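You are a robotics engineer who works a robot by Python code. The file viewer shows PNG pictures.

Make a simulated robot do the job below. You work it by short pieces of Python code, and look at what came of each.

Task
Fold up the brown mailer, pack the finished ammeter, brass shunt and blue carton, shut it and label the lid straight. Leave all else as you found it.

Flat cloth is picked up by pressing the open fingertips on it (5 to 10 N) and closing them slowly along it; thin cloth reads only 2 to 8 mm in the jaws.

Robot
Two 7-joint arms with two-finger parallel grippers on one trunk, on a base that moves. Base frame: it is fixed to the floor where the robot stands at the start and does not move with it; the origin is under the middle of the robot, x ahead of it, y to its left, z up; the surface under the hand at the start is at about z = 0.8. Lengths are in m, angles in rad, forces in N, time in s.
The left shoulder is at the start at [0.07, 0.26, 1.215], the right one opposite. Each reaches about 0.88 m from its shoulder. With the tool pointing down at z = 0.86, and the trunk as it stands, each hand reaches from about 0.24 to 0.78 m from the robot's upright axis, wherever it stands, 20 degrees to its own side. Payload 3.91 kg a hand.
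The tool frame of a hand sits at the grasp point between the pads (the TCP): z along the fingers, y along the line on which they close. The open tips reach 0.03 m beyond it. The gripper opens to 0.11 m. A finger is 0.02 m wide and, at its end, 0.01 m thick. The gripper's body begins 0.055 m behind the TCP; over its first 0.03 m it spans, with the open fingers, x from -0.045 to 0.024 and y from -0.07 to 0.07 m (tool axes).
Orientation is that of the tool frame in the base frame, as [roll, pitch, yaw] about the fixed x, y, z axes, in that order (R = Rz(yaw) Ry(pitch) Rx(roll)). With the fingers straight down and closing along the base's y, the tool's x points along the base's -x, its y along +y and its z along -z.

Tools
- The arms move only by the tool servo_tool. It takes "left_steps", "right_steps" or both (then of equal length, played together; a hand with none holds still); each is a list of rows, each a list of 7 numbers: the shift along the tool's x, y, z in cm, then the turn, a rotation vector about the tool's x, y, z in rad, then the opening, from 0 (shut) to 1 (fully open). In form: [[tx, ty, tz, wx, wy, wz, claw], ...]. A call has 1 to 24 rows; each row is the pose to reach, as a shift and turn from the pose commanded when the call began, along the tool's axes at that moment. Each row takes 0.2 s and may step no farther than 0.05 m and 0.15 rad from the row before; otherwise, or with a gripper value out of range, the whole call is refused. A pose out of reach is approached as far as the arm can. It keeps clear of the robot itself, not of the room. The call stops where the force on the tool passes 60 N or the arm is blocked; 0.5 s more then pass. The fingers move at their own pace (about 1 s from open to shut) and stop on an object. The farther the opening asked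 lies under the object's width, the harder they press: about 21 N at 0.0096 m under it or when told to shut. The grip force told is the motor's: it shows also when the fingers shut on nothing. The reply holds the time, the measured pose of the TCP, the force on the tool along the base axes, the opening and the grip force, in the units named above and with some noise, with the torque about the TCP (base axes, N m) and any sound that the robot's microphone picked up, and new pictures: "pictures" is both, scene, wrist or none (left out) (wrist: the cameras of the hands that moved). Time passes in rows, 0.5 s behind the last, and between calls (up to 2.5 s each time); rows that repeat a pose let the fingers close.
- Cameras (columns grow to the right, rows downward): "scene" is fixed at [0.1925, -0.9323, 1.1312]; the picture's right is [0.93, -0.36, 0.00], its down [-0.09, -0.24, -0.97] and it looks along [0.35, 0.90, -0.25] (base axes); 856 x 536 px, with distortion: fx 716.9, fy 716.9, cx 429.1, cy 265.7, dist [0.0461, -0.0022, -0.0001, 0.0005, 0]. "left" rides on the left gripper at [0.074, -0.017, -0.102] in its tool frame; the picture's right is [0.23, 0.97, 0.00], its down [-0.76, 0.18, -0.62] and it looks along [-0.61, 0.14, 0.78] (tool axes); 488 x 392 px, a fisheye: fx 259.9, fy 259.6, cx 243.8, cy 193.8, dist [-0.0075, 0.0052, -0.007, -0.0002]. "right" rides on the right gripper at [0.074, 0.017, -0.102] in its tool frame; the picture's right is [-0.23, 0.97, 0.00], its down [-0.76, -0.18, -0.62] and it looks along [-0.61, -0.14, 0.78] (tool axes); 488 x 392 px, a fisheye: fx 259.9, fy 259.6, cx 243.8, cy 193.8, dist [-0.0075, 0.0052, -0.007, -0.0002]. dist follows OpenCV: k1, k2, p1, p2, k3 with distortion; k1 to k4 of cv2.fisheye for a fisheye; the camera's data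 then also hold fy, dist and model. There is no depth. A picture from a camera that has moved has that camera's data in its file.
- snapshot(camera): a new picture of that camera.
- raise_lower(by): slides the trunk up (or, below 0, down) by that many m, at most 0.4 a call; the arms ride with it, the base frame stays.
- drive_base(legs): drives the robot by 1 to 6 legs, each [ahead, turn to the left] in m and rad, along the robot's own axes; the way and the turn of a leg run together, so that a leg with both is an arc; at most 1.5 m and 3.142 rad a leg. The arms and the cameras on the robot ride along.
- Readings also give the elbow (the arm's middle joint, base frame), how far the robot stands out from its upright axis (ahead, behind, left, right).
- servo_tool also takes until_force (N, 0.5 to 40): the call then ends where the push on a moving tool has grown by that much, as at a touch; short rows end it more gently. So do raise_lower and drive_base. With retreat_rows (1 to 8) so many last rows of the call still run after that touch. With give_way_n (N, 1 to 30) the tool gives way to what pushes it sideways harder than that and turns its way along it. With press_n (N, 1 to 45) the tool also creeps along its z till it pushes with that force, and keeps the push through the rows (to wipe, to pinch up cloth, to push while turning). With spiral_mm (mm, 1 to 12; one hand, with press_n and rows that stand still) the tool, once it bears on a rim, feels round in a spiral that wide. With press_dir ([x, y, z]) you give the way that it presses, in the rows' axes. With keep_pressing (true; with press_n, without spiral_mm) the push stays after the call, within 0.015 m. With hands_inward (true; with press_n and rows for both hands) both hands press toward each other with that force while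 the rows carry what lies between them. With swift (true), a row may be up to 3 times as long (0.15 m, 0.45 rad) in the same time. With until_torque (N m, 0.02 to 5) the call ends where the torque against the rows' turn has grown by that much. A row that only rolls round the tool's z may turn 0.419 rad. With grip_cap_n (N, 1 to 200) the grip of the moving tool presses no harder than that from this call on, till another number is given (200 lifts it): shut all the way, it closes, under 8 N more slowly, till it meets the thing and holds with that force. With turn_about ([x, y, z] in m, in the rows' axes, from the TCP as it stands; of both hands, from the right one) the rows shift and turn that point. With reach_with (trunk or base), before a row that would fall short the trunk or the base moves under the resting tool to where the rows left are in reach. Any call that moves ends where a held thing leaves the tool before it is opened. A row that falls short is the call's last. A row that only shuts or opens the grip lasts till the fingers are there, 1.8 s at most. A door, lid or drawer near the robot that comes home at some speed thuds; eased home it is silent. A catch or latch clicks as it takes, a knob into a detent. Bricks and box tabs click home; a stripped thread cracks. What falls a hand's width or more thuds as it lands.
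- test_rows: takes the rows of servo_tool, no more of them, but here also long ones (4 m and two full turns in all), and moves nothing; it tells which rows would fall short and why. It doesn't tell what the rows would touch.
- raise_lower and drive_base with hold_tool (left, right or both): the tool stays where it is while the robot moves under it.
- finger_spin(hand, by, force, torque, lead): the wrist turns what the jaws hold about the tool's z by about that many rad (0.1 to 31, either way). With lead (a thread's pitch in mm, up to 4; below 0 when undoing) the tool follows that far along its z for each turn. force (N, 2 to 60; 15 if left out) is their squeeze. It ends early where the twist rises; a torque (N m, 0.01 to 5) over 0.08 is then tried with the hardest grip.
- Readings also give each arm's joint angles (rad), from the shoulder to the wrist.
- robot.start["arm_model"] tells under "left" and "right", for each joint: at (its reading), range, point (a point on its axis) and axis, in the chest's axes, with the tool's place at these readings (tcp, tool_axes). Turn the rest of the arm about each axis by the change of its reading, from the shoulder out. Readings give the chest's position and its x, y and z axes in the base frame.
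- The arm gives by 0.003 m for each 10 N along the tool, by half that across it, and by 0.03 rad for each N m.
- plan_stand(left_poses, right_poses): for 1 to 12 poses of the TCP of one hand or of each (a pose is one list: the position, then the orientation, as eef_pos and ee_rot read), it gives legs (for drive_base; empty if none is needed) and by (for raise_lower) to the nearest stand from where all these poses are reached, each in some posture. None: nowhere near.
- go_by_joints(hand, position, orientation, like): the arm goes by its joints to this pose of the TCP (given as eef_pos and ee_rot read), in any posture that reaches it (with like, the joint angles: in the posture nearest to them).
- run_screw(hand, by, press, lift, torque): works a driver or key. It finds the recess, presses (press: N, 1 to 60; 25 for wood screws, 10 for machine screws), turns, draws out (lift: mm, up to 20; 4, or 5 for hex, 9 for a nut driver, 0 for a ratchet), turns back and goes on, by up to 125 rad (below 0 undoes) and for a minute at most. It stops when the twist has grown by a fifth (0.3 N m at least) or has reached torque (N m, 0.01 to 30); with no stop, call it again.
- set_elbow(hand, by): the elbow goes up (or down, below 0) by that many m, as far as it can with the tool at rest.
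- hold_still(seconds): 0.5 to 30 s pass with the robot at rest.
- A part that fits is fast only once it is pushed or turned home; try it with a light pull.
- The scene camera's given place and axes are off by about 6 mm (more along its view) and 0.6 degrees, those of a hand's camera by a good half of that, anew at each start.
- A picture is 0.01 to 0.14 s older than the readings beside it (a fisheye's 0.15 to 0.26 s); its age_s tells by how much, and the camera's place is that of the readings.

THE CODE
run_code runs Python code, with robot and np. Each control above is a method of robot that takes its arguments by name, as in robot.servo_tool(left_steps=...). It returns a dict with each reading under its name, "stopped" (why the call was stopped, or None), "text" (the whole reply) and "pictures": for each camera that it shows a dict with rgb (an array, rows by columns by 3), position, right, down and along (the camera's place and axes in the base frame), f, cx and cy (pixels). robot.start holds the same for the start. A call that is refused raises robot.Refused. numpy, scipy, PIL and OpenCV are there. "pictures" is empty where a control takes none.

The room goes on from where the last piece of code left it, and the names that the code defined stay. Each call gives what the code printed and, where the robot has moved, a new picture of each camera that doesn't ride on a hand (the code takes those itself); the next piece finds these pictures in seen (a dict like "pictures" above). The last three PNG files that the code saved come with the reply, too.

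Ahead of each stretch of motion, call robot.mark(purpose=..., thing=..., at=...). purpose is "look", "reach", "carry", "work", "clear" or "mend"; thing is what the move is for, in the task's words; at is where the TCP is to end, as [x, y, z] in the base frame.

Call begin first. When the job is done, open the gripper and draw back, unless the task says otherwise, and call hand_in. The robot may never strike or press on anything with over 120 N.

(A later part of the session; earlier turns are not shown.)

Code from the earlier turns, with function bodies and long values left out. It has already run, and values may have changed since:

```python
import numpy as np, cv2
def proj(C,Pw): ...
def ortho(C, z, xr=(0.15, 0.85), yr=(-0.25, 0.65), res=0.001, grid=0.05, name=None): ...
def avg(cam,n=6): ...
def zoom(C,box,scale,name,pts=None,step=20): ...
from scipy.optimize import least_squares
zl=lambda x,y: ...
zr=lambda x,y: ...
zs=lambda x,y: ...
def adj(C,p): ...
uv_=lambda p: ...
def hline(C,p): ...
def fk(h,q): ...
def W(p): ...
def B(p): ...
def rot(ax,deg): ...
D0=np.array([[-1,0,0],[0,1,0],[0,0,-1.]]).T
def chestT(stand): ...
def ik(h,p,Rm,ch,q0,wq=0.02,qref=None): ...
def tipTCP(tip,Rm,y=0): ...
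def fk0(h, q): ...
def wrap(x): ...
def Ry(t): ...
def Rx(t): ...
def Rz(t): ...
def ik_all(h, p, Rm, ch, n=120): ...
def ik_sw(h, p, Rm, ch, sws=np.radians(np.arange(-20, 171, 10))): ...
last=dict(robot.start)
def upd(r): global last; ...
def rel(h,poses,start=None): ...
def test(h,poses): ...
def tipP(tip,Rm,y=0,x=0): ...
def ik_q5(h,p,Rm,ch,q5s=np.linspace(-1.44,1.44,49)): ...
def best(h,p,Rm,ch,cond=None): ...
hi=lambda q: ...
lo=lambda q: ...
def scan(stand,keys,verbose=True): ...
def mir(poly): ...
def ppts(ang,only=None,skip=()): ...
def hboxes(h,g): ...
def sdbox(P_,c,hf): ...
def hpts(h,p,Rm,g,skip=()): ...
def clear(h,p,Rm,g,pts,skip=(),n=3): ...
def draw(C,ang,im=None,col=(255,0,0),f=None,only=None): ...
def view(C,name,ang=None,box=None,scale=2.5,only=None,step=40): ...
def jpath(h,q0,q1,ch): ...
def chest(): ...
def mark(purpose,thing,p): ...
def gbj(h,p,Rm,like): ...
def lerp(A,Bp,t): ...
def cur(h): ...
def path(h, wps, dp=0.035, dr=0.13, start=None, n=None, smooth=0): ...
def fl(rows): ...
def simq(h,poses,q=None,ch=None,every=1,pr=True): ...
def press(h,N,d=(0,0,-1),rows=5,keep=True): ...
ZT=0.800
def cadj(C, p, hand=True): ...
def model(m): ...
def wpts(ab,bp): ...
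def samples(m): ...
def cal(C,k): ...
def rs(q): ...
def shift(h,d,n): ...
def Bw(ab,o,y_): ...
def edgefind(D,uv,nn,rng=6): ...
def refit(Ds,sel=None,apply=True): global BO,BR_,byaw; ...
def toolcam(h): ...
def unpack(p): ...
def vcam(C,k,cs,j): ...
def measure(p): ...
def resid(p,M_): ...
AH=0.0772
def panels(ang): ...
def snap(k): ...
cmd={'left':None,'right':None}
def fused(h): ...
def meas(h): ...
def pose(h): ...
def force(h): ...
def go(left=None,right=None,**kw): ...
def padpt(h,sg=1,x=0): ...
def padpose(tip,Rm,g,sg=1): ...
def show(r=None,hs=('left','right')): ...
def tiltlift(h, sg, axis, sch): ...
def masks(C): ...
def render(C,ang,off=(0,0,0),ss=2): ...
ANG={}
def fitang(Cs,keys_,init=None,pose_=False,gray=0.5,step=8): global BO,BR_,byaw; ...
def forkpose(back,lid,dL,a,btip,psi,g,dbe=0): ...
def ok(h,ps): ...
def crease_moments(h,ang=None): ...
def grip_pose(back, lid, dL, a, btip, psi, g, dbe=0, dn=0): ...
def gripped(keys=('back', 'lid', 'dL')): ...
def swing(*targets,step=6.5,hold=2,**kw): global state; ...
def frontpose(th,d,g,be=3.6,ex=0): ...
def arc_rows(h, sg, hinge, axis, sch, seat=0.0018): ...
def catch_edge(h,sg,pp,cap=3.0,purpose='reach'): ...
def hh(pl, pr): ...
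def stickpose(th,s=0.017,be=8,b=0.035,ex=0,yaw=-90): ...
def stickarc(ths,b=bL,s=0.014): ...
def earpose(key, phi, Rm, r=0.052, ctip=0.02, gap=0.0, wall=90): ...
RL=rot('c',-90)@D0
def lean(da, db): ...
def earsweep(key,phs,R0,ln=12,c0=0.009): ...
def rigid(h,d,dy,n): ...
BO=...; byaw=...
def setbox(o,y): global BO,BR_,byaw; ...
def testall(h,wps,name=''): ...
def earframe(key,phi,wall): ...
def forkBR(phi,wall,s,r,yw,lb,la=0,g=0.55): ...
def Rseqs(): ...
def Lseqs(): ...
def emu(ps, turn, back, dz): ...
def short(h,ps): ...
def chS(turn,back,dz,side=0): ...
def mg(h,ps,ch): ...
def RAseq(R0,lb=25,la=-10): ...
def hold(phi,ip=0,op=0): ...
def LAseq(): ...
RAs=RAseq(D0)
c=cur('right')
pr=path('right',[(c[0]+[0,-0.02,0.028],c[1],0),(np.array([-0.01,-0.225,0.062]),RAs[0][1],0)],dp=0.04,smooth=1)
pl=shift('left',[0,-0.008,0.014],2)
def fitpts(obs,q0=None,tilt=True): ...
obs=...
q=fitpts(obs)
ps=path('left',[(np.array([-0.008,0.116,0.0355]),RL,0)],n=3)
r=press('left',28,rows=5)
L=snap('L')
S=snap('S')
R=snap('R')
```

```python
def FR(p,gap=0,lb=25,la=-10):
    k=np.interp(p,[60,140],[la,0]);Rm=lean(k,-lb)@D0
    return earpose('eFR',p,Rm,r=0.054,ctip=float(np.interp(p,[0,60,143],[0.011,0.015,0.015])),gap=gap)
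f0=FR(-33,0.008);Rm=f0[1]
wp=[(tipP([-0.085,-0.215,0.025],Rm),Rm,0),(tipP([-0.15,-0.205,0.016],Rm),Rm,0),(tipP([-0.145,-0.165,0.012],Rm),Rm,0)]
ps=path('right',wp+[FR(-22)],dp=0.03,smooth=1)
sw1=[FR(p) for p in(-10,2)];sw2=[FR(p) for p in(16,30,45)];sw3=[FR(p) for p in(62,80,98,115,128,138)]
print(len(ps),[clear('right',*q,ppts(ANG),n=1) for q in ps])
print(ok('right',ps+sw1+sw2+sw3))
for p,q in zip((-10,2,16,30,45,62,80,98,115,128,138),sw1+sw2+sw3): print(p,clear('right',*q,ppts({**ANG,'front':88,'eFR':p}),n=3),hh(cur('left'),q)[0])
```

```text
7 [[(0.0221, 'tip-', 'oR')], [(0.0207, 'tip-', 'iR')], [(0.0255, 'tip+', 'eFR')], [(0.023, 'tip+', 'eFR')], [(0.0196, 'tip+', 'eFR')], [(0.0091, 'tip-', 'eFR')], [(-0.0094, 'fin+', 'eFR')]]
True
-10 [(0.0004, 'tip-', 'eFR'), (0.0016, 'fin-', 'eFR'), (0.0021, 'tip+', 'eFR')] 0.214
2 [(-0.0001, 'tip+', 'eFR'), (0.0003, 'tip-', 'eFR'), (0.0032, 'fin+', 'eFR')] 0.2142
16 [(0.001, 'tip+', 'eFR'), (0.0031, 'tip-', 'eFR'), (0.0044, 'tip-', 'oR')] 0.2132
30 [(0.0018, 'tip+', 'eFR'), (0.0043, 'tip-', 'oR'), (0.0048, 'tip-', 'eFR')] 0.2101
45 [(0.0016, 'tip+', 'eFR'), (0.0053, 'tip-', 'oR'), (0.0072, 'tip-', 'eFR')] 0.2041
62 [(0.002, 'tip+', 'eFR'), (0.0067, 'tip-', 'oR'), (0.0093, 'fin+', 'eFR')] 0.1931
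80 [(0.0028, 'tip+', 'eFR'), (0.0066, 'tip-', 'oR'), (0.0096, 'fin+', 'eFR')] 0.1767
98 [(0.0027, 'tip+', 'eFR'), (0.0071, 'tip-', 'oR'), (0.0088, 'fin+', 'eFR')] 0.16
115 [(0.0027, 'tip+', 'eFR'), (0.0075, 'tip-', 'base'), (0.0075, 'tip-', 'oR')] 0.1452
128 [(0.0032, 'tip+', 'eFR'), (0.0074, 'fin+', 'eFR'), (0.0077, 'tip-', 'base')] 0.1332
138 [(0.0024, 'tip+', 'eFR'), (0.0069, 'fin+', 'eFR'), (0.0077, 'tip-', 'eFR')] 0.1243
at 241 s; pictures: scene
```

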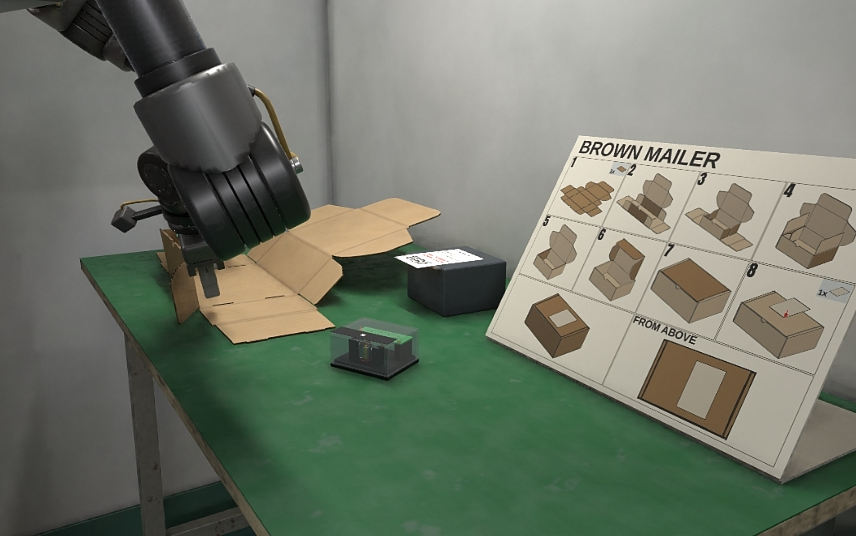

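```python
mark('reach','brown mailer',ps[-1][0]);r=go(right=ps+sw1);show(r,['right'])
if r['stopped'] is None and np.linalg.norm(force('right'))<5:
    mark('work','brown mailer',sw3[-1][0]);r=go(right=sw2,until_force=5);show(r,['right'])
    if r['stopped'] is None:
        r=go(right=sw3);show(r);t0=last['clock']
        L=snap('L');S=snap('S');R=snap('R')
        fitang([S,R],['front','eFR'],{'eFR':135},step=4)
        view(R,'R.png',ANG,scale=2);view(S,'S.png',ANG,box=(100,150,460,400),scale=3,step=20)
```

```text
> left_still pressing with: 28
  > stops so far: 2, the hardest at 108 N
r p [-0.0909 -0.1808  0.0386] z [ 0.171  0.419 -0.892] x [-0.98  0.04 -0.17] F [-0.6  0.1 -0.7] M [-0.02  0.02  0.03] w 0.0 g 0.1 
   q [ 0.24  0.36 -1.16  1.87 -0.52 -1.11  2.04] el [ 0.21 -0.32  1.03]
t 244.0 chest z 1.3842
  > left_still pressing with: 28
  > stops so far: 2, the hardest at 108 N
r p [-0.054  -0.1748  0.0412] z [ 0.17   0.419 -0.892] x [-0.98  0.04 -0.17] F [-1.3 -0.5 -0.6] M [-0.    0.04  0.03] w 0.0 g 0.0 
   q [ 0.27  0.34 -1.05  1.81 -0.67 -1.07  2.09] el [ 0.22 -0.31  1.04]
t 245.8 chest z 1.3842
  > left_still pressing with: 28
  > stops so far: 2, the hardest at 108 N
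l p [-0.0017  0.1118  0.0331] z [ 0.004  0.003 -1.   ] x [0.01 1.   0.  ] F [-4.1  4.1 27.1] M [0.04 0.12 0.02] w 0.0001 g 2.6 
   q [ 1.12  0.51 -1.87  1.44 -1.   -0.32  0.61] el [0.22 0.49 1.22]
r p [-0.0285 -0.0971  0.0423] z [-0.001  0.419 -0.908] x [-1. -0.  0.] F [ 0.3 -0.   0.4] M [-0.05 -0.05 -0.01] w 0.0 g 0.0 
   q [ 0.41  0.09 -0.91  1.47 -1.03 -0.94  2.25] el [ 0.25 -0.22  1.04]
t 247.4 chest z 1.3843
{'back': 40.1, 'lid': -26.3, 'dL': 8.1, 'tuck': 0.7, 'eBL': -0.3, 'eBR': -1.0, 'front': 85.9, 'eFL': 102.9, 'eFR': 137.6}
at 247 s; pictures: scene, R.png, S.png
```

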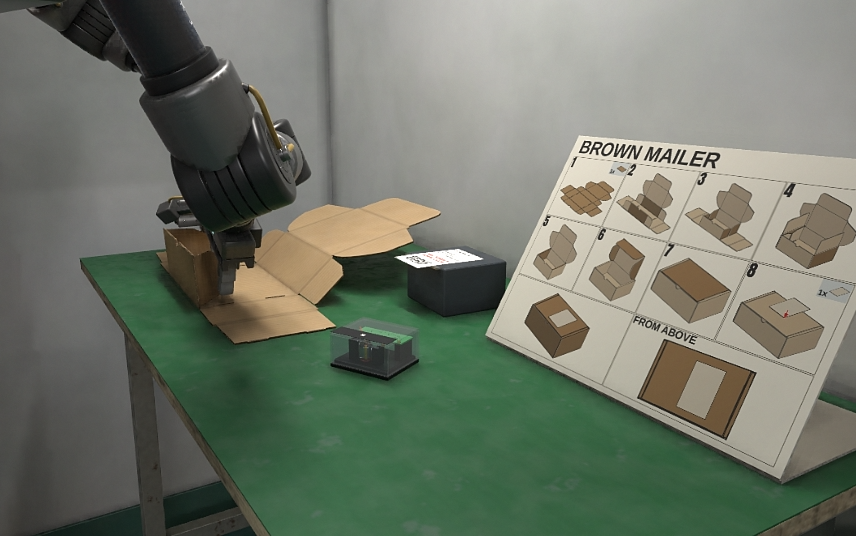

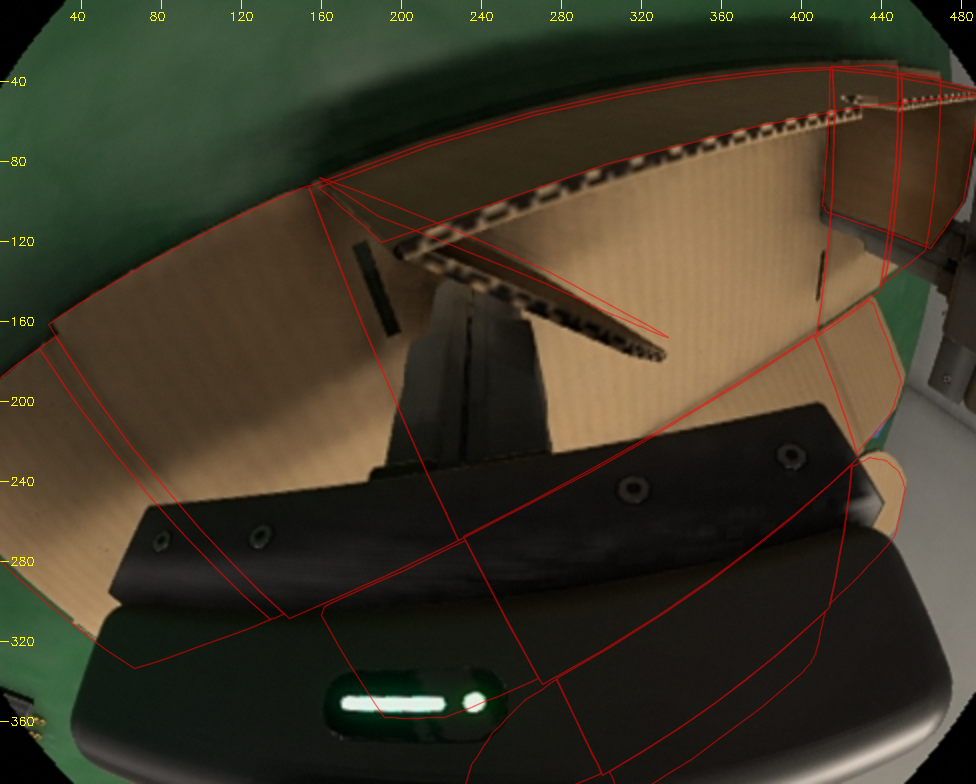

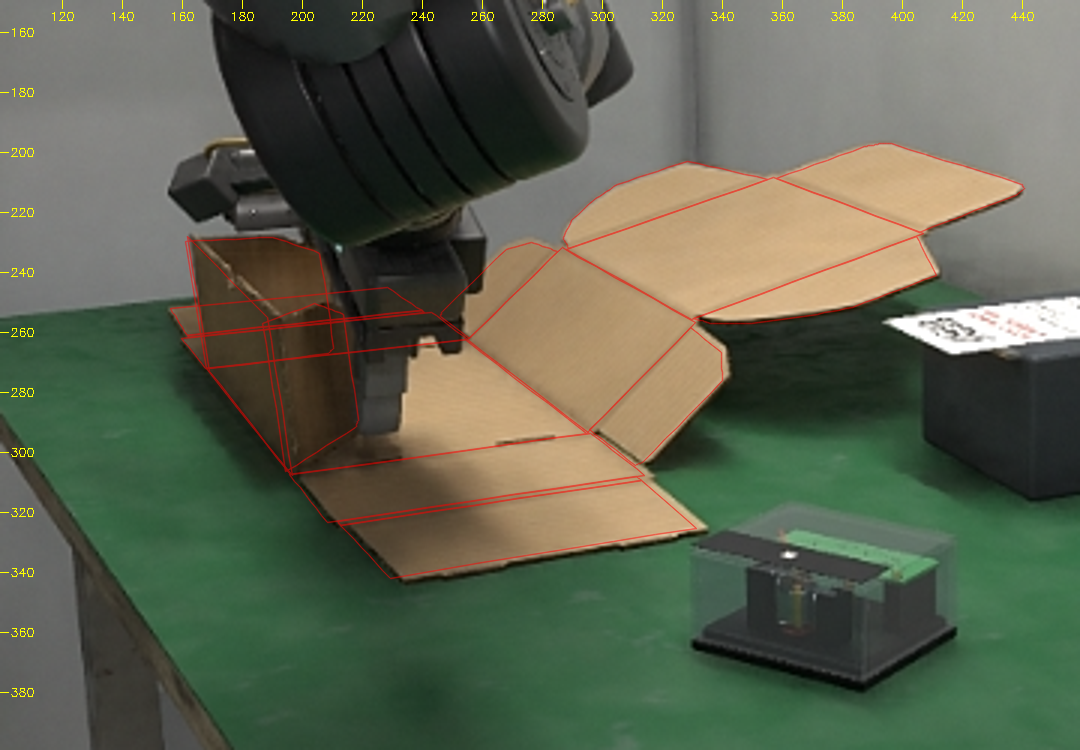

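```python
def pinchBR(phi,lam,g=0,dc=0,da=0,bk=2,s0=0.050,r0=0.056):
    o,w,e,n=earframe('eBR',phi,90-bk);t=np.radians(phi)
    Rm=rot('b',bk)@rot('c',-phi)@rot('a',lam)@rot('c',90)@D0
    ctr=o+s0*w+r0*e
    return (ctr-0.006*Rm[:,2]+[da,0,dc],Rm,g)
for lam in(35,40,45):
    q=pinchBR(0,lam);print(lam,q[0].round(3),q[1][:,2].round(2),q[1][:,0].round(2),clear('right',*q,ppts({**ANG,'back':88,'lid':-15},skip=['eBR']),n=3))
LAM=40
st=pinchBR(0,LAM,g=1,dc=-0.008,da=0.011)
print(clear('right',*st,ppts(ANG),n=4))
for phi,lam in((15,38),(30,32),(50,24),(70,15),(90,6),(105,0),(120,-5)):
    q=pinchBR(phi,lam,bk=np.interp(phi,[30,100],[2,0]));print(phi,clear('right',*q,ppts({**ANG,'back':88,'lid':-15,'eFR':85},skip=['eBR']),n=2),hh(cur('left'),q))
pre=(st[0]-0.045*st[1][:,2],st[1],1.0)
back=[FR(p) for p in(122,100,78,60)]
ps=back+path('right',[(np.array([0.0,-0.225,0.06]),lerp(back[-1],pre,0.4)[1],0.5),pre],start=back[-1],dp=0.03,smooth=1)
print(len(ps),[clear('right',*q,ppts({**ANG,'eFR':80}),n=1) for q in ps[4:]])
print(ok('right',ps))
testall('right',[back[-1],pre,st]+[pinchBR(p,l) for p,l in((0,40),(30,32),(70,15),(90,6),(120,-5))])
```

```text
35 [ 0.079 -0.174  0.056] [-0.03  0.57 -0.82] [-0.02 -0.82 -0.57] [(-0.0018, 'aux', 'dR'), (0.019, 'body', 'dR'), (0.0231, 'tip+', 'oR')]
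40 [ 0.079 -0.174  0.056] [-0.03  0.64 -0.77] [-0.02 -0.77 -0.64] [(0.0043, 'aux', 'dR'), (0.0237, 'tip+', 'oR'), (0.0237, 'tip-', 'oR')]
45 [ 0.079 -0.175  0.056] [-0.02  0.71 -0.71] [-0.02 -0.71 -0.71] [(0.0101, 'aux', 'dR'), (0.0245, 'tip+', 'oR'), (0.0245, 'tip-', 'oR')]
[(0.0079, 'tip-', 'eBR'), (0.0092, 'fin-', 'eBR'), (0.0137, 'fin-', 'dR'), (0.0175, 'tip-', 'dR')]
15 [(0.0062, 'aux', 'dR'), (0.0236, 'tip-', 'oR')] (0.2184, 'R:tip+', 'L:aux')
30 [(0.0102, 'aux', 'dR'), (0.0234, 'tip-', 'oR')] (0.2049, 'R:body', 'L:aux')
50 [(0.0203, 'body', 'eFR'), (0.0216, 'aux', 'dR')] (0.1652, 'R:body', 'L:aux')
70 [(0.0136, 'fin+', 'eFR'), (0.0202, 'tip+', 'eFR')] (0.1315, 'R:body', 'L:aux')
90 [(0.017, 'fin-', 'eFR'), (0.018, 'fin+', 'eFR')] (0.1104, 'R:body', 'L:aux')
105 [(0.0127, 'aux', 'lid'), (0.0177, 'fin-', 'eFR')] (0.0923, 'R:body', 'L:aux')
120 [(-0.0015, 'body', 'lid'), (0.0011, 'aux', 'lid')] (0.077, 'R:cam', 'L:wrist')
16 [[(0.0076, 'tip-', 'oR')], [(0.0091, 'tip-', 'oR')], [(0.0108, 'tip-', 'iR')], [(0.0126, 'tip-', 'iR')], [(0.0149, 'tip-', 'iR')], [(0.018, 'tip-', 'iR')], [(0.0217, 'tip-', 'iR')], [(0.0269, 'tip-', 'iR')], [(0.0216, 'tip-', 'eBR')], [(0.0117, 'tip-', 'eBR')], [(0.0105, 'tip-', 'eBR')], [(0.0193, 'tip-', 'eBR')]]
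True
 every row is in reach
at 247 s; pictures: scene
```

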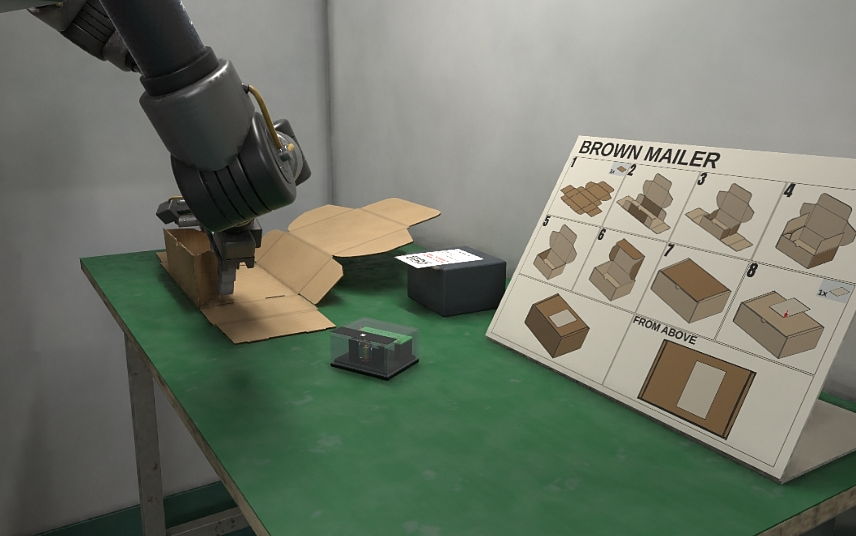

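```python
upd(robot.hold_still(seconds=2.5))
mark('reach','brown mailer',pre[0]);r=go(right=ps);show(r);print(last['clock']-t0)
L=snap('L');S=snap('S');R=snap('R')
fitang([S,R],['front','eFR','back','lid'],{'eFR':80},step=5)
view(R,'R.png',ANG,scale=2);view(S,'S.png',ANG,box=(100,150,460,400),scale=3,step=20);view(L,'L.png',ANG,scale=2)
```

```text
> left_still pressing with: 28
  > stops so far: 2, the hardest at 108 N
l p [-0.0013  0.112   0.0332] z [ 0.004  0.003 -1.   ] x [0.01 1.   0.  ] F [-2.   3.3 27. ] M [0.01 0.1  0.  ] w 0.0001 g 2.1 
   q [ 1.12  0.51 -1.87  1.44 -1.   -0.32  0.61] el [0.22 0.49 1.22]
r p [ 0.0919 -0.2028  0.0813] z [-0.025  0.647 -0.762] x [-0.02 -0.76 -0.65] F [ 0.3 -0.3  0.1] M [-0.   -0.01 -0.02] w 0.1103 g 0.0 
   q [ 0.72  0.54 -1.25  1.54 -0.74 -0.23  0.8 ] el [ 0.35 -0.36  1.13]
t 253.5 chest z 1.3837
6.099999999999994
{'back': 38.4, 'lid': -24.0, 'dL': 8.1, 'tuck': 0.7, 'eBL': -0.3, 'eBR': -1.0, 'front': 83.5, 'eFL': 102.9, 'eFR': 91.2}
at 254 s; pictures: scene, R.png, S.png, L.png
```

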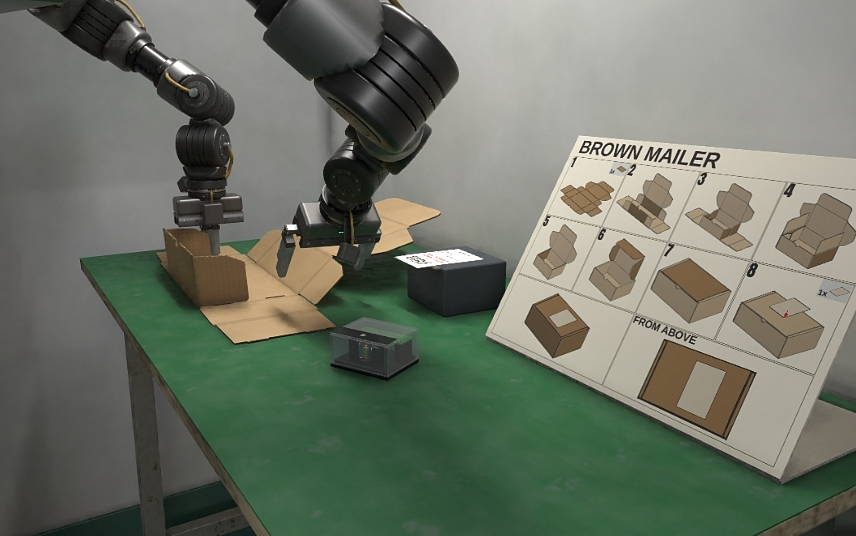

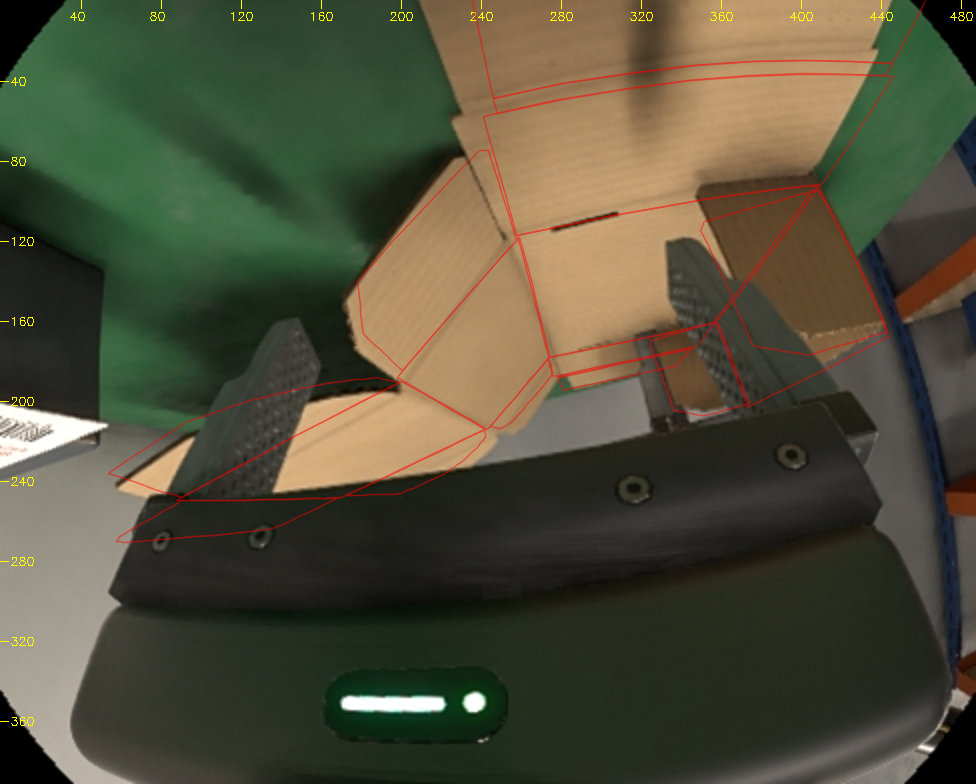

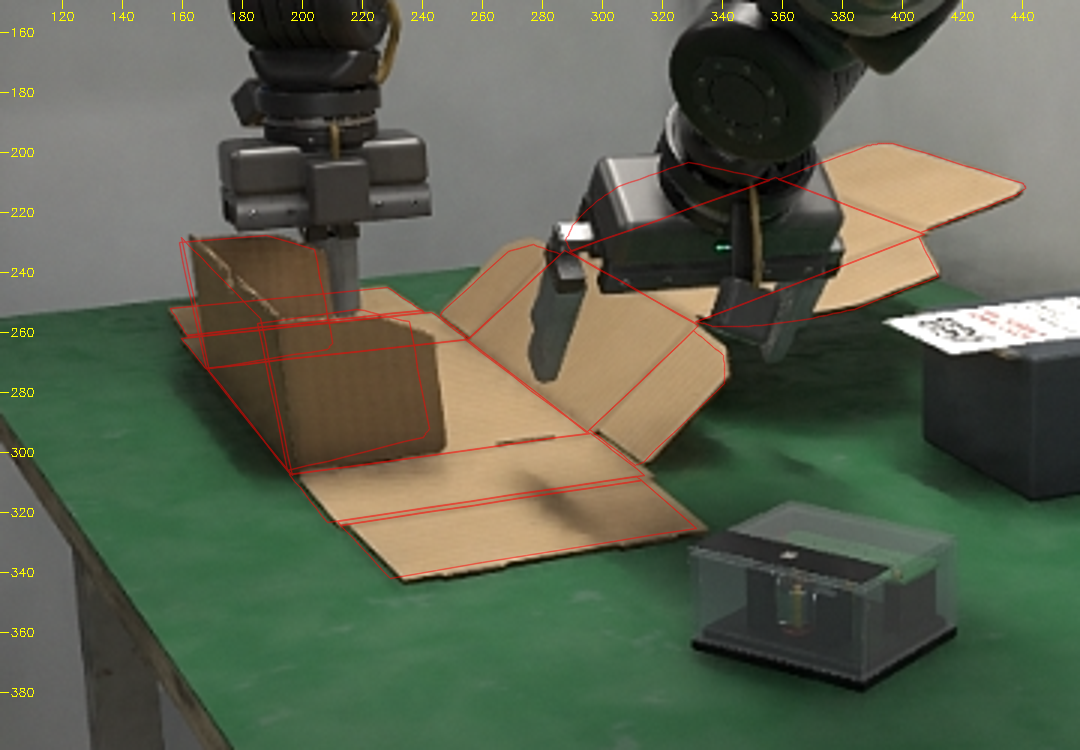

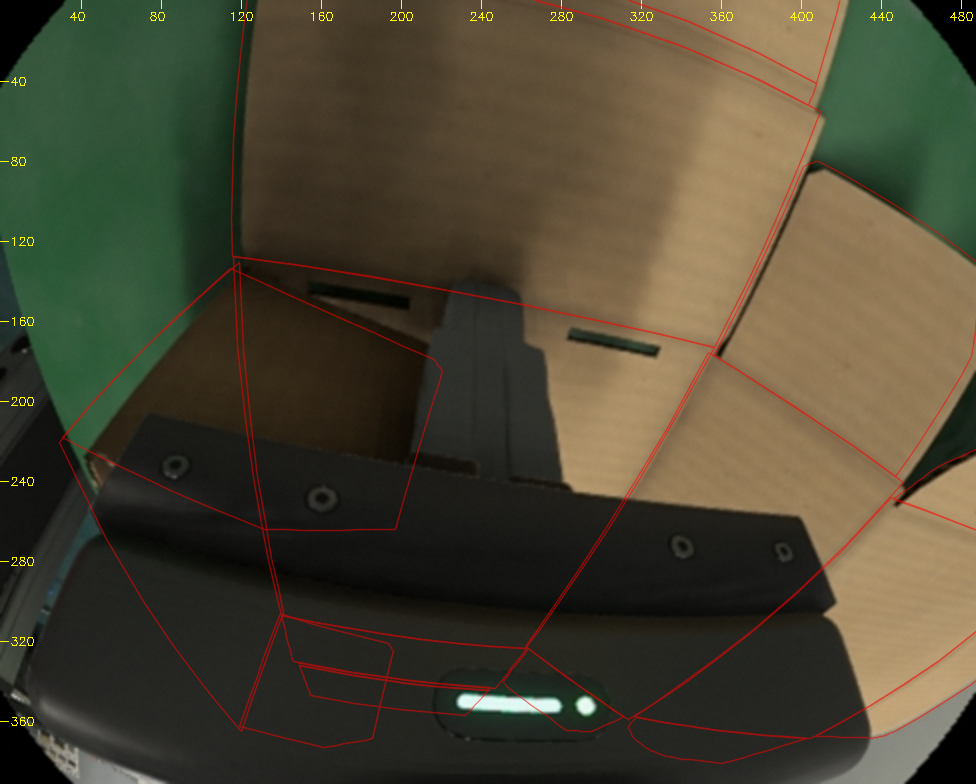

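```python
upd(robot.hold_still(seconds=0.5));L=snap('L');S=snap('S');R=snap('R')
for sg in(1,-1): print(padpt('right',sg),proj(S,W(padpt('right',sg))[None]))
ANG.update(front=88,eFR=87,back=40,lid=-26)
fitang([S,L,R],['back','lid'],step=2,pose_=True)
view(R,'R.png',ANG,scale=2);view(S,'S.png',ANG,box=(150,190,400,360),scale=4.2,step=20);view(L,'L.png',ANG,scale=2)
```

```text
[ 0.0348 -0.1835  0.0604] [[281.47979358 271.56399919]]
[ 0.1462 -0.1838  0.0568] [[351.72514784 265.41435517]]
pose shift mm/deg [ 2.6 -2. ] -0.0
{'back': 41.1, 'lid': -27.6, 'dL': 8.1, 'tuck': 0.7, 'eBL': -0.3, 'eBR': -1.0, 'front': 88, 'eFL': 102.9, 'eFR': 87}
at 254 s; pictures: scene, R.png, S.png, L.png
```

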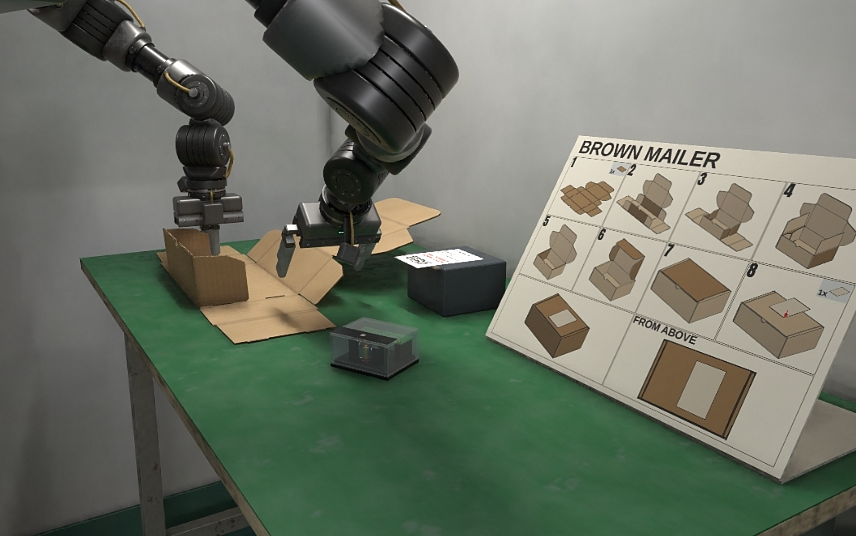

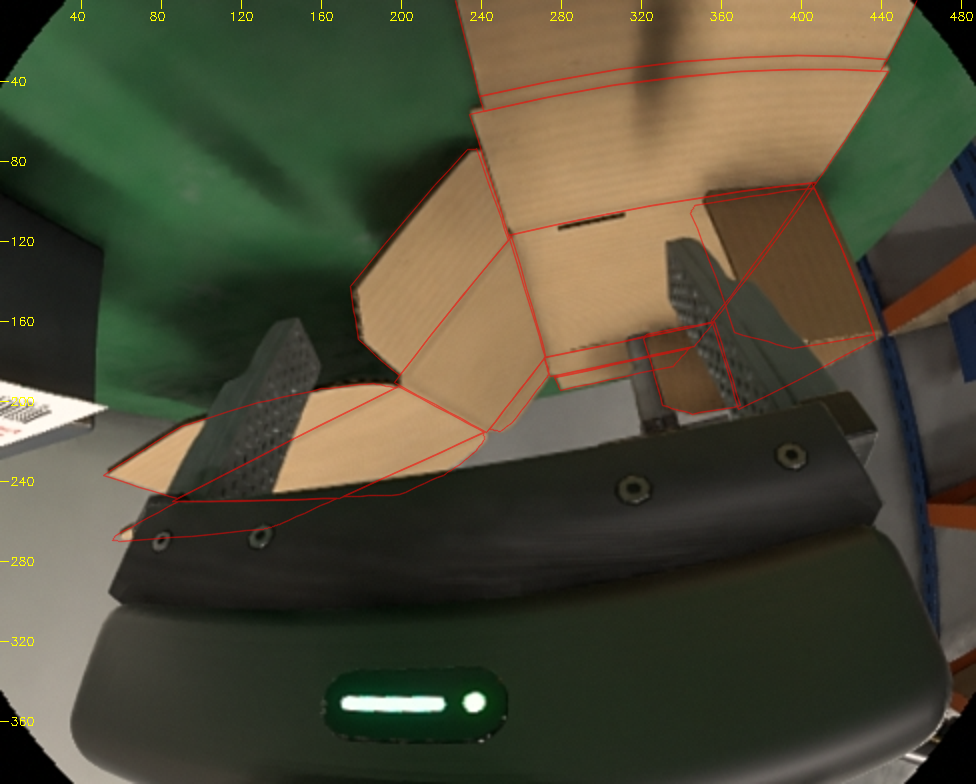

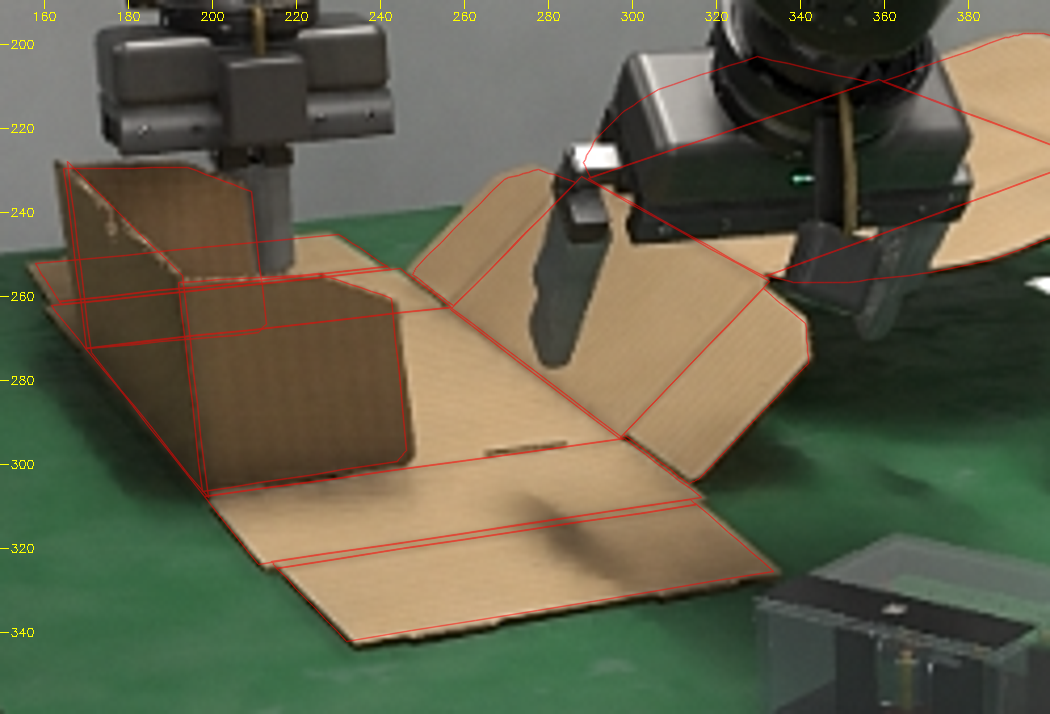

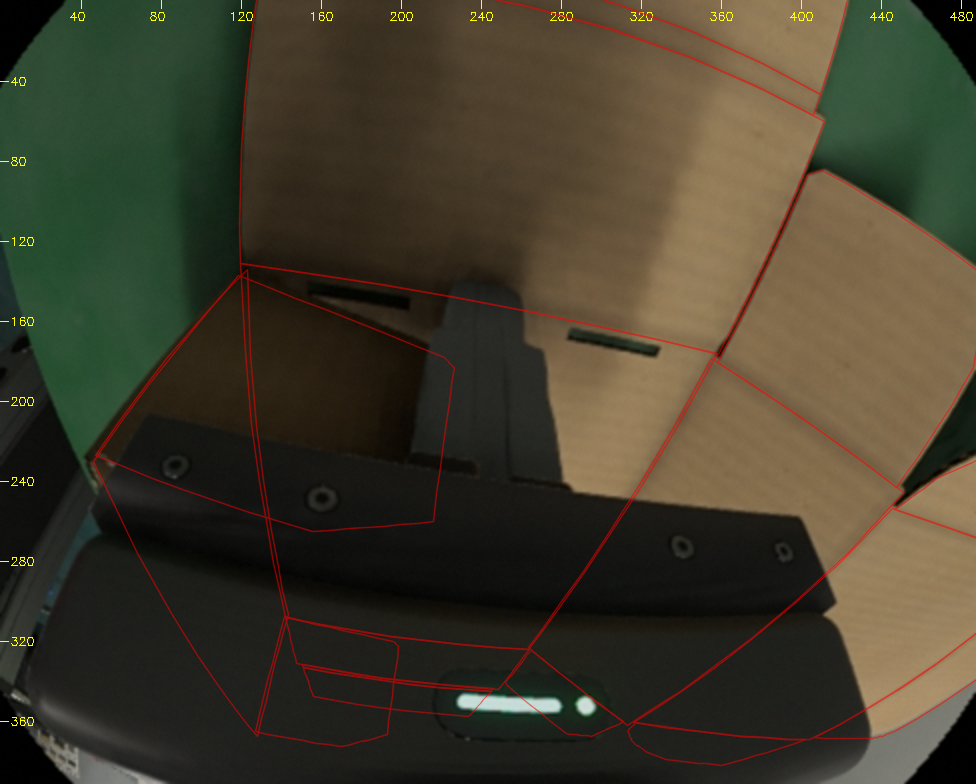

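```python
st=pinchBR(0,LAM,g=1,dc=-0.008,da=0.011)
ps=path('right',[st],dp=0.018)
ps+=[pinchBR(0,LAM,g=g,dc=dc,da=da) for g,da,dc in((.92,.005,-.007),(.8,.001,-.001),(.66,0,.004),(.52,0,.006),(.38,0,.005),(.24,0,.003),(.12,0,.001),(0,0,0),(0,0,0))]
if ok('right',ps):
    mark('work','brown mailer',ps[-1][0]);r=go(right=ps);show(r)
    L=snap('L');S=snap('S');R=snap('R')
    fitang([S,L],['back','lid','dL'],{'back':88,'lid':-15},step=5)
    view(R,'R.png',ANG,scale=2);view(S,'S.png',ANG,box=(100,20,460,380),scale=2.7,step=20);view(L,'L.png',ANG,scale=2)
```

```text
> left_still pressing with: 28
  > stops so far: 2, the hardest at 108 N
l p [-0.0044  0.1137  0.0332] z [ 0.005  0.004 -1.   ] x [0.01 1.   0.  ] F [-1.1  4.3 26.1] M [ 0.04  0.1  -0.02] w 0.0001 g 2.5 
   q [ 1.12  0.51 -1.87  1.43 -1.   -0.32  0.61] el [0.22 0.49 1.22]
r p [ 0.0785 -0.1752  0.0569] z [-0.031  0.643 -0.765] x [-0.02 -0.77 -0.64] F [-1.2 -3.1  4.1] M [0.01 0.14 0.03] w 0.0027 g 20.9 
   q [ 0.71  0.46 -1.29  1.45 -0.69 -0.24  0.76] el [ 0.35 -0.33  1.12]
t 257.0 chest z 1.3848
{'back': 86.3, 'lid': -20.7, 'dL': 8.3, 'tuck': 0.7, 'eBL': -0.3, 'eBR': -1.0, 'front': 88, 'eFL': 102.9, 'eFR': 87}
at 257 s; pictures: scene, R.png, S.png, L.png
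```

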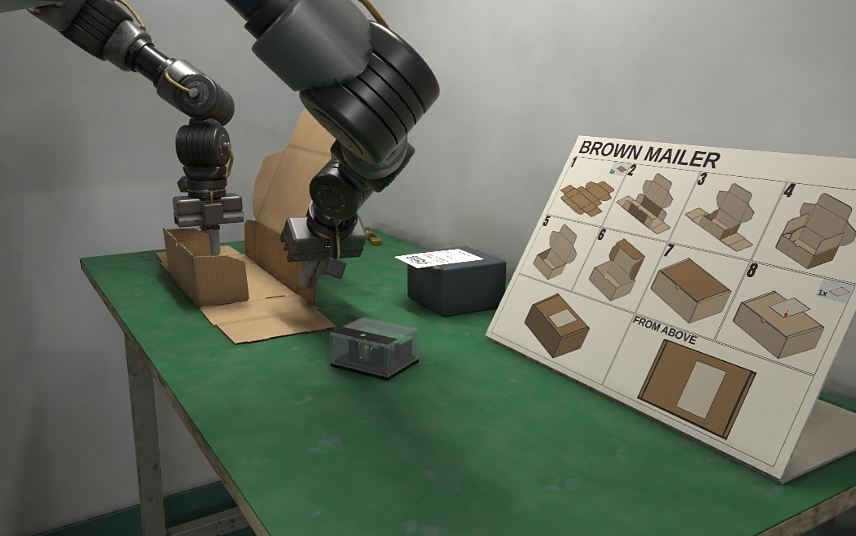

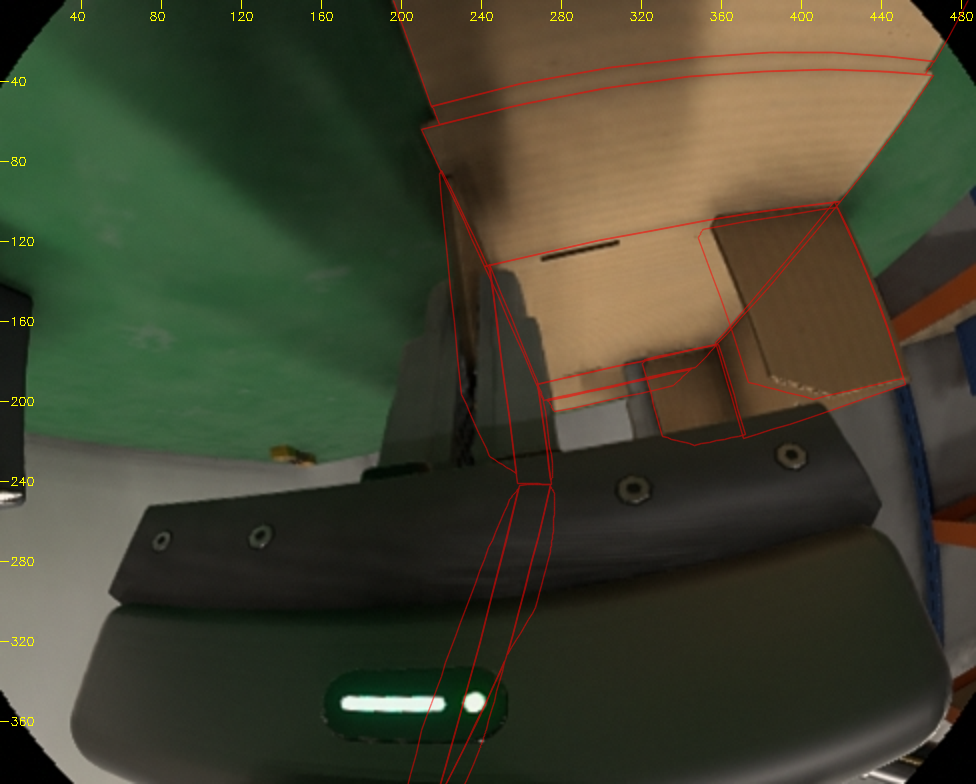

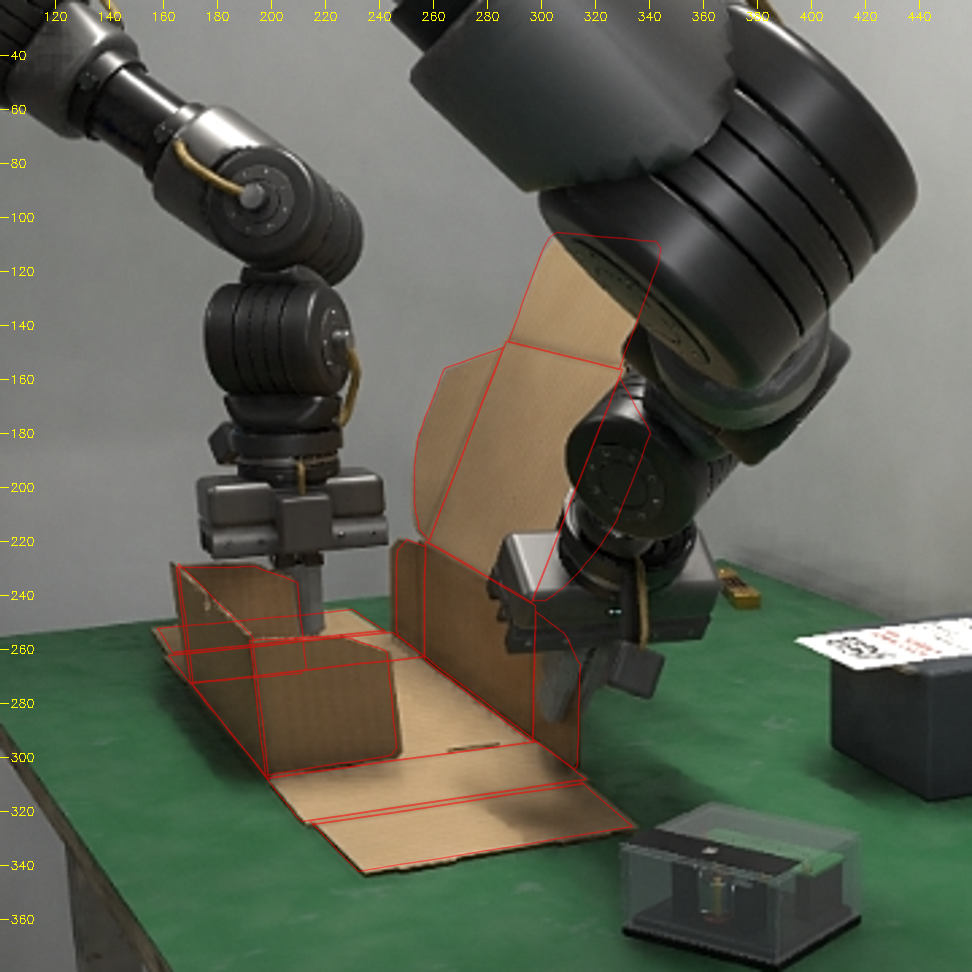

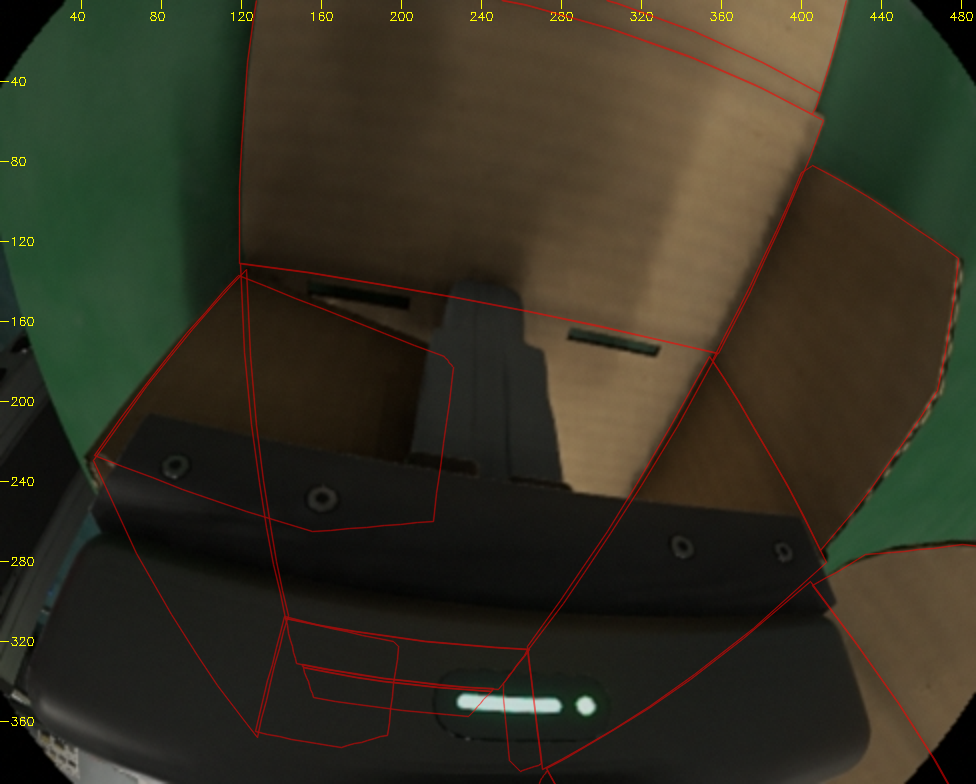

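```python
sch=[(p,float(np.interp(p,[0,15,50,90,118],[40,38,24,8,2]))) for p in np.arange(6.5,118.1,6.56)]
ps=[pinchBR(p,l,bk=float(np.interp(p,[40,110],[2.5,0.5]))) for p,l in sch]
print(len(ps),sch[-1],clear('right',*ps[-1],ppts({**ANG,'back':90,'lid':-20,'eFR':78},skip=['eBR']),n=2),hh(cur('left'),ps[-1]))
if ok('right',ps):
    mark('work','brown mailer',ps[-1][0]);r=go(right=ps,grip_cap_n=11);show(r)
    L=snap('L');S=snap('S');R=snap('R')
    fitang([S,L],['back','lid','eBR'],{'back':89,'eBR':115},step=4)
    view(R,'R.png',ANG,scale=2);view(S,'S.png',ANG,box=(100,20,460,380),scale=2.7,step=20);view(L,'L.png',ANG,scale=2)
```

```text
18 (np.float64(118.01999999999998), 2.0) [(0.0052, 'body', 'lid'), (0.0058, 'aux', 'lid')] (0.0753, 'R:cam', 'L:wrist')
TEST: right hand would fall short: row 16 (row 16: joint 5, 7 at its end (1 is at the shoulder); short by 0.003 m and 0.052 rad; another posture of the arm reaches the last pose; with reach_with the robot looks for a place from which the rows are in reach)
at 257 s; pictures: scene
```

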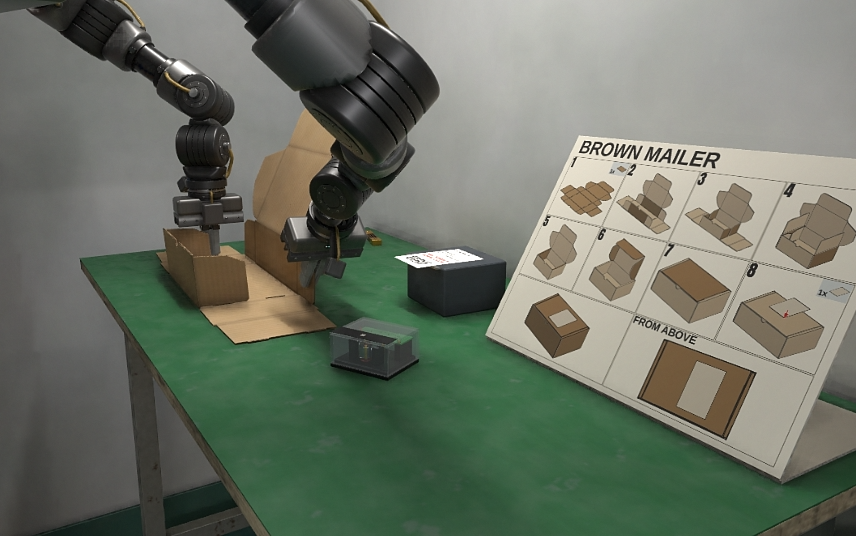

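```python
simq('right',ps,every=2)
for nm,xs,ys in(('a',[0,15,50,90,118],[40,38,22,3,-3]),('b',[0,15,50,90,118],[40,38,20,0,0]),('c',[0,15,50,90,118],[40,38,26,14,8])):
    sch=[(p,float(np.interp(p,xs,ys))) for p in np.linspace(0,116,21)[1:]]
    q=[pinchBR(p,l,bk=float(np.interp(p,[40,110],[2.5,0.5]))) for p,l in sch]
    print(nm,short('right',q),'| with drag',short('right',q[1::2]+[(q[-1][0]+[0,0.055*s,0],q[-1][1],0) for s in(.33,.66,1)]))
    simq('right',q+[(q[-1][0]+[0,0.055,0],q[-1][1],0)],every=10)
```

```text
1 e0.000 [ 0.63  0.47 -1.26  1.57 -0.61 -0.48  0.92] el [ 0.32 -0.34  1.11]
   3 e0.000 [ 0.59  0.42 -1.24  1.64 -0.63 -0.75  1.13] el [ 0.31 -0.32  1.09]
   5 e0.000 [ 0.56  0.32 -1.17  1.64 -0.78 -0.98  1.4 ] el [ 0.3  -0.29  1.08]
   7 e0.000 [ 0.5   0.19 -1.03  1.58 -1.01 -1.19  1.68] el [ 0.28 -0.24  1.06]
   9 e0.000 [ 0.43  0.03 -0.82  1.46 -1.22 -1.38  1.87] el [ 0.25 -0.19  1.05]
   11 e0.000 [ 0.39 -0.11 -0.63  1.34 -1.26 -1.55  1.96] el [ 0.23 -0.15  1.05]
   13 e0.000 [ 0.39 -0.2  -0.52  1.24 -1.19 -1.63  2.03] el [ 0.22 -0.12  1.05]
   15 e0.000 [ 0.4  -0.23 -0.5   1.18 -1.06 -1.64  2.13] el [ 0.22 -0.11  1.06]
   17 e0.000 [ 0.42 -0.26 -0.47  1.12 -0.94 -1.63  2.23] el [ 0.22 -0.1   1.07]
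a ok | with drag 13 the arm would meet the
   9 e0.000 [ 0.5   0.09 -0.92  1.48 -1.25 -1.25  1.88] el [ 0.28 -0.21  1.06]
   19 e0.000 [ 0.44 -0.29 -0.35  1.05 -1.11 -1.62  2.27] el [ 0.23 -0.09  1.07]
   20 e0.000 [ 0.58 -0.34 -0.54  0.81 -0.92 -1.45  2.26] el [ 0.26 -0.06  1.11]
b ok | with drag 13 the arm would meet the
   9 e0.000 [ 0.54  0.07 -0.93  1.43 -1.35 -1.22  1.98] el [ 0.29 -0.2   1.07]
   19 e0.001 [ 0.73 -0.18 -0.91  0.89 -1.45 -1.1   2.98] el [ 0.31 -0.1   1.12]
   20 e0.000 [ 0.81 -0.32 -0.97  0.62 -1.21 -1.03  2.79] el [ 0.31 -0.04  1.16]
c ok | with drag 11,12,13 the arm would meet the
   9 e0.000 [ 0.46  0.16 -1.    1.58 -0.93 -1.27  1.66] el [ 0.27 -0.24  1.05]
   19 e0.000 [ 0.4  -0.21 -0.67  1.21 -0.66 -1.65  2.07] el [ 0.22 -0.11  1.06]
   20 e0.000 [ 0.52 -0.31 -0.77  0.96 -0.57 -1.54  2.09] el [ 0.24 -0.07  1.09]
at 257 s; pictures: scene
```

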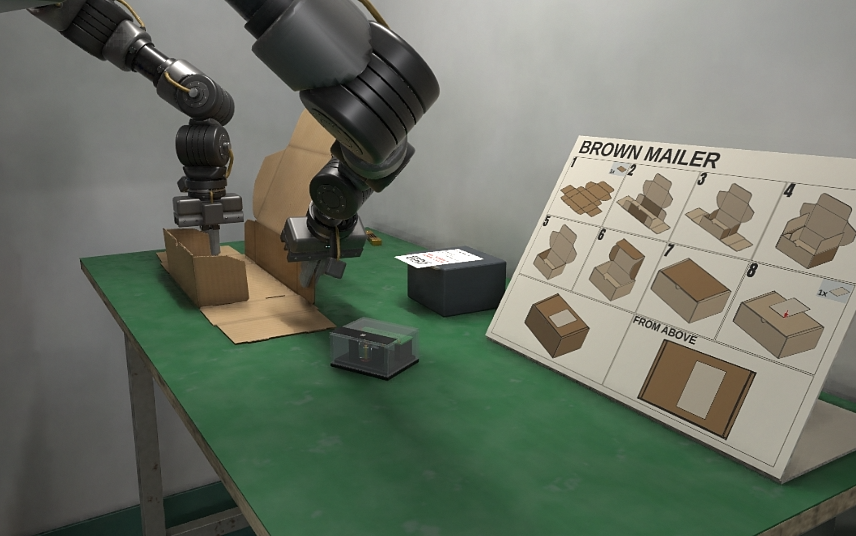

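```python
sch=[(p,float(np.interp(p,[0,15,50,90,118],[40,38,20,0,0]))) for p in np.linspace(0,116,21)[1:]]
ps=[pinchBR(p,l,bk=float(np.interp(p,[40,110],[2.5,0.5]))) for p,l in sch]
if ok('right',ps):
    mark('work','brown mailer',ps[-1][0]);r=go(right=ps,grip_cap_n=11);show(r)
    L=snap('L');S=snap('S');R=snap('R')
    fitang([S,L],['back','lid','eBR'],{'back':89,'eBR':115},step=4,pose_=True)
    view(R,'R.png',ANG,scale=2);view(S,'S.png',ANG,box=(100,20,460,380),scale=2.7,step=20);view(L,'L.png',ANG,scale=2)
```

```text
> left_still pressing with: 28
  > stops so far: 2, the hardest at 108 N
l p [-0.004   0.1135  0.0331] z [ 0.005  0.003 -1.   ] x [0.01 1.   0.  ] F [-2.   3.5 28.4] M [0.05 0.05 0.05] w 0.0001 g 2.3 
   q [ 1.12  0.51 -1.87  1.43 -1.   -0.32  0.61] el [0.23 0.49 1.22]
r p [ 0.026  -0.0888  0.0586] z [-0.007 -0.013 -1.   ] x [-0.9   0.43  0.  ] F [0.4 2.7 2.2] M [-0.42 -0.02  0.23] w 0.0028 g 11.5 
   q [ 0.74 -0.19 -0.93  0.88 -1.47 -1.09  3.01] el [ 0.32 -0.09  1.13]
t 261.5 chest z 1.3829
pose shift mm/deg [ 1.4 -0.6] 0.24
{'back': 86.1, 'lid': -24.5, 'dL': 8.3, 'tuck': 0.7, 'eBL': -0.3, 'eBR': 122.0, 'front': 88, 'eFL': 102.9, 'eFR': 87}
at 262 s; pictures: scene, R.png, S.png, L.png
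```

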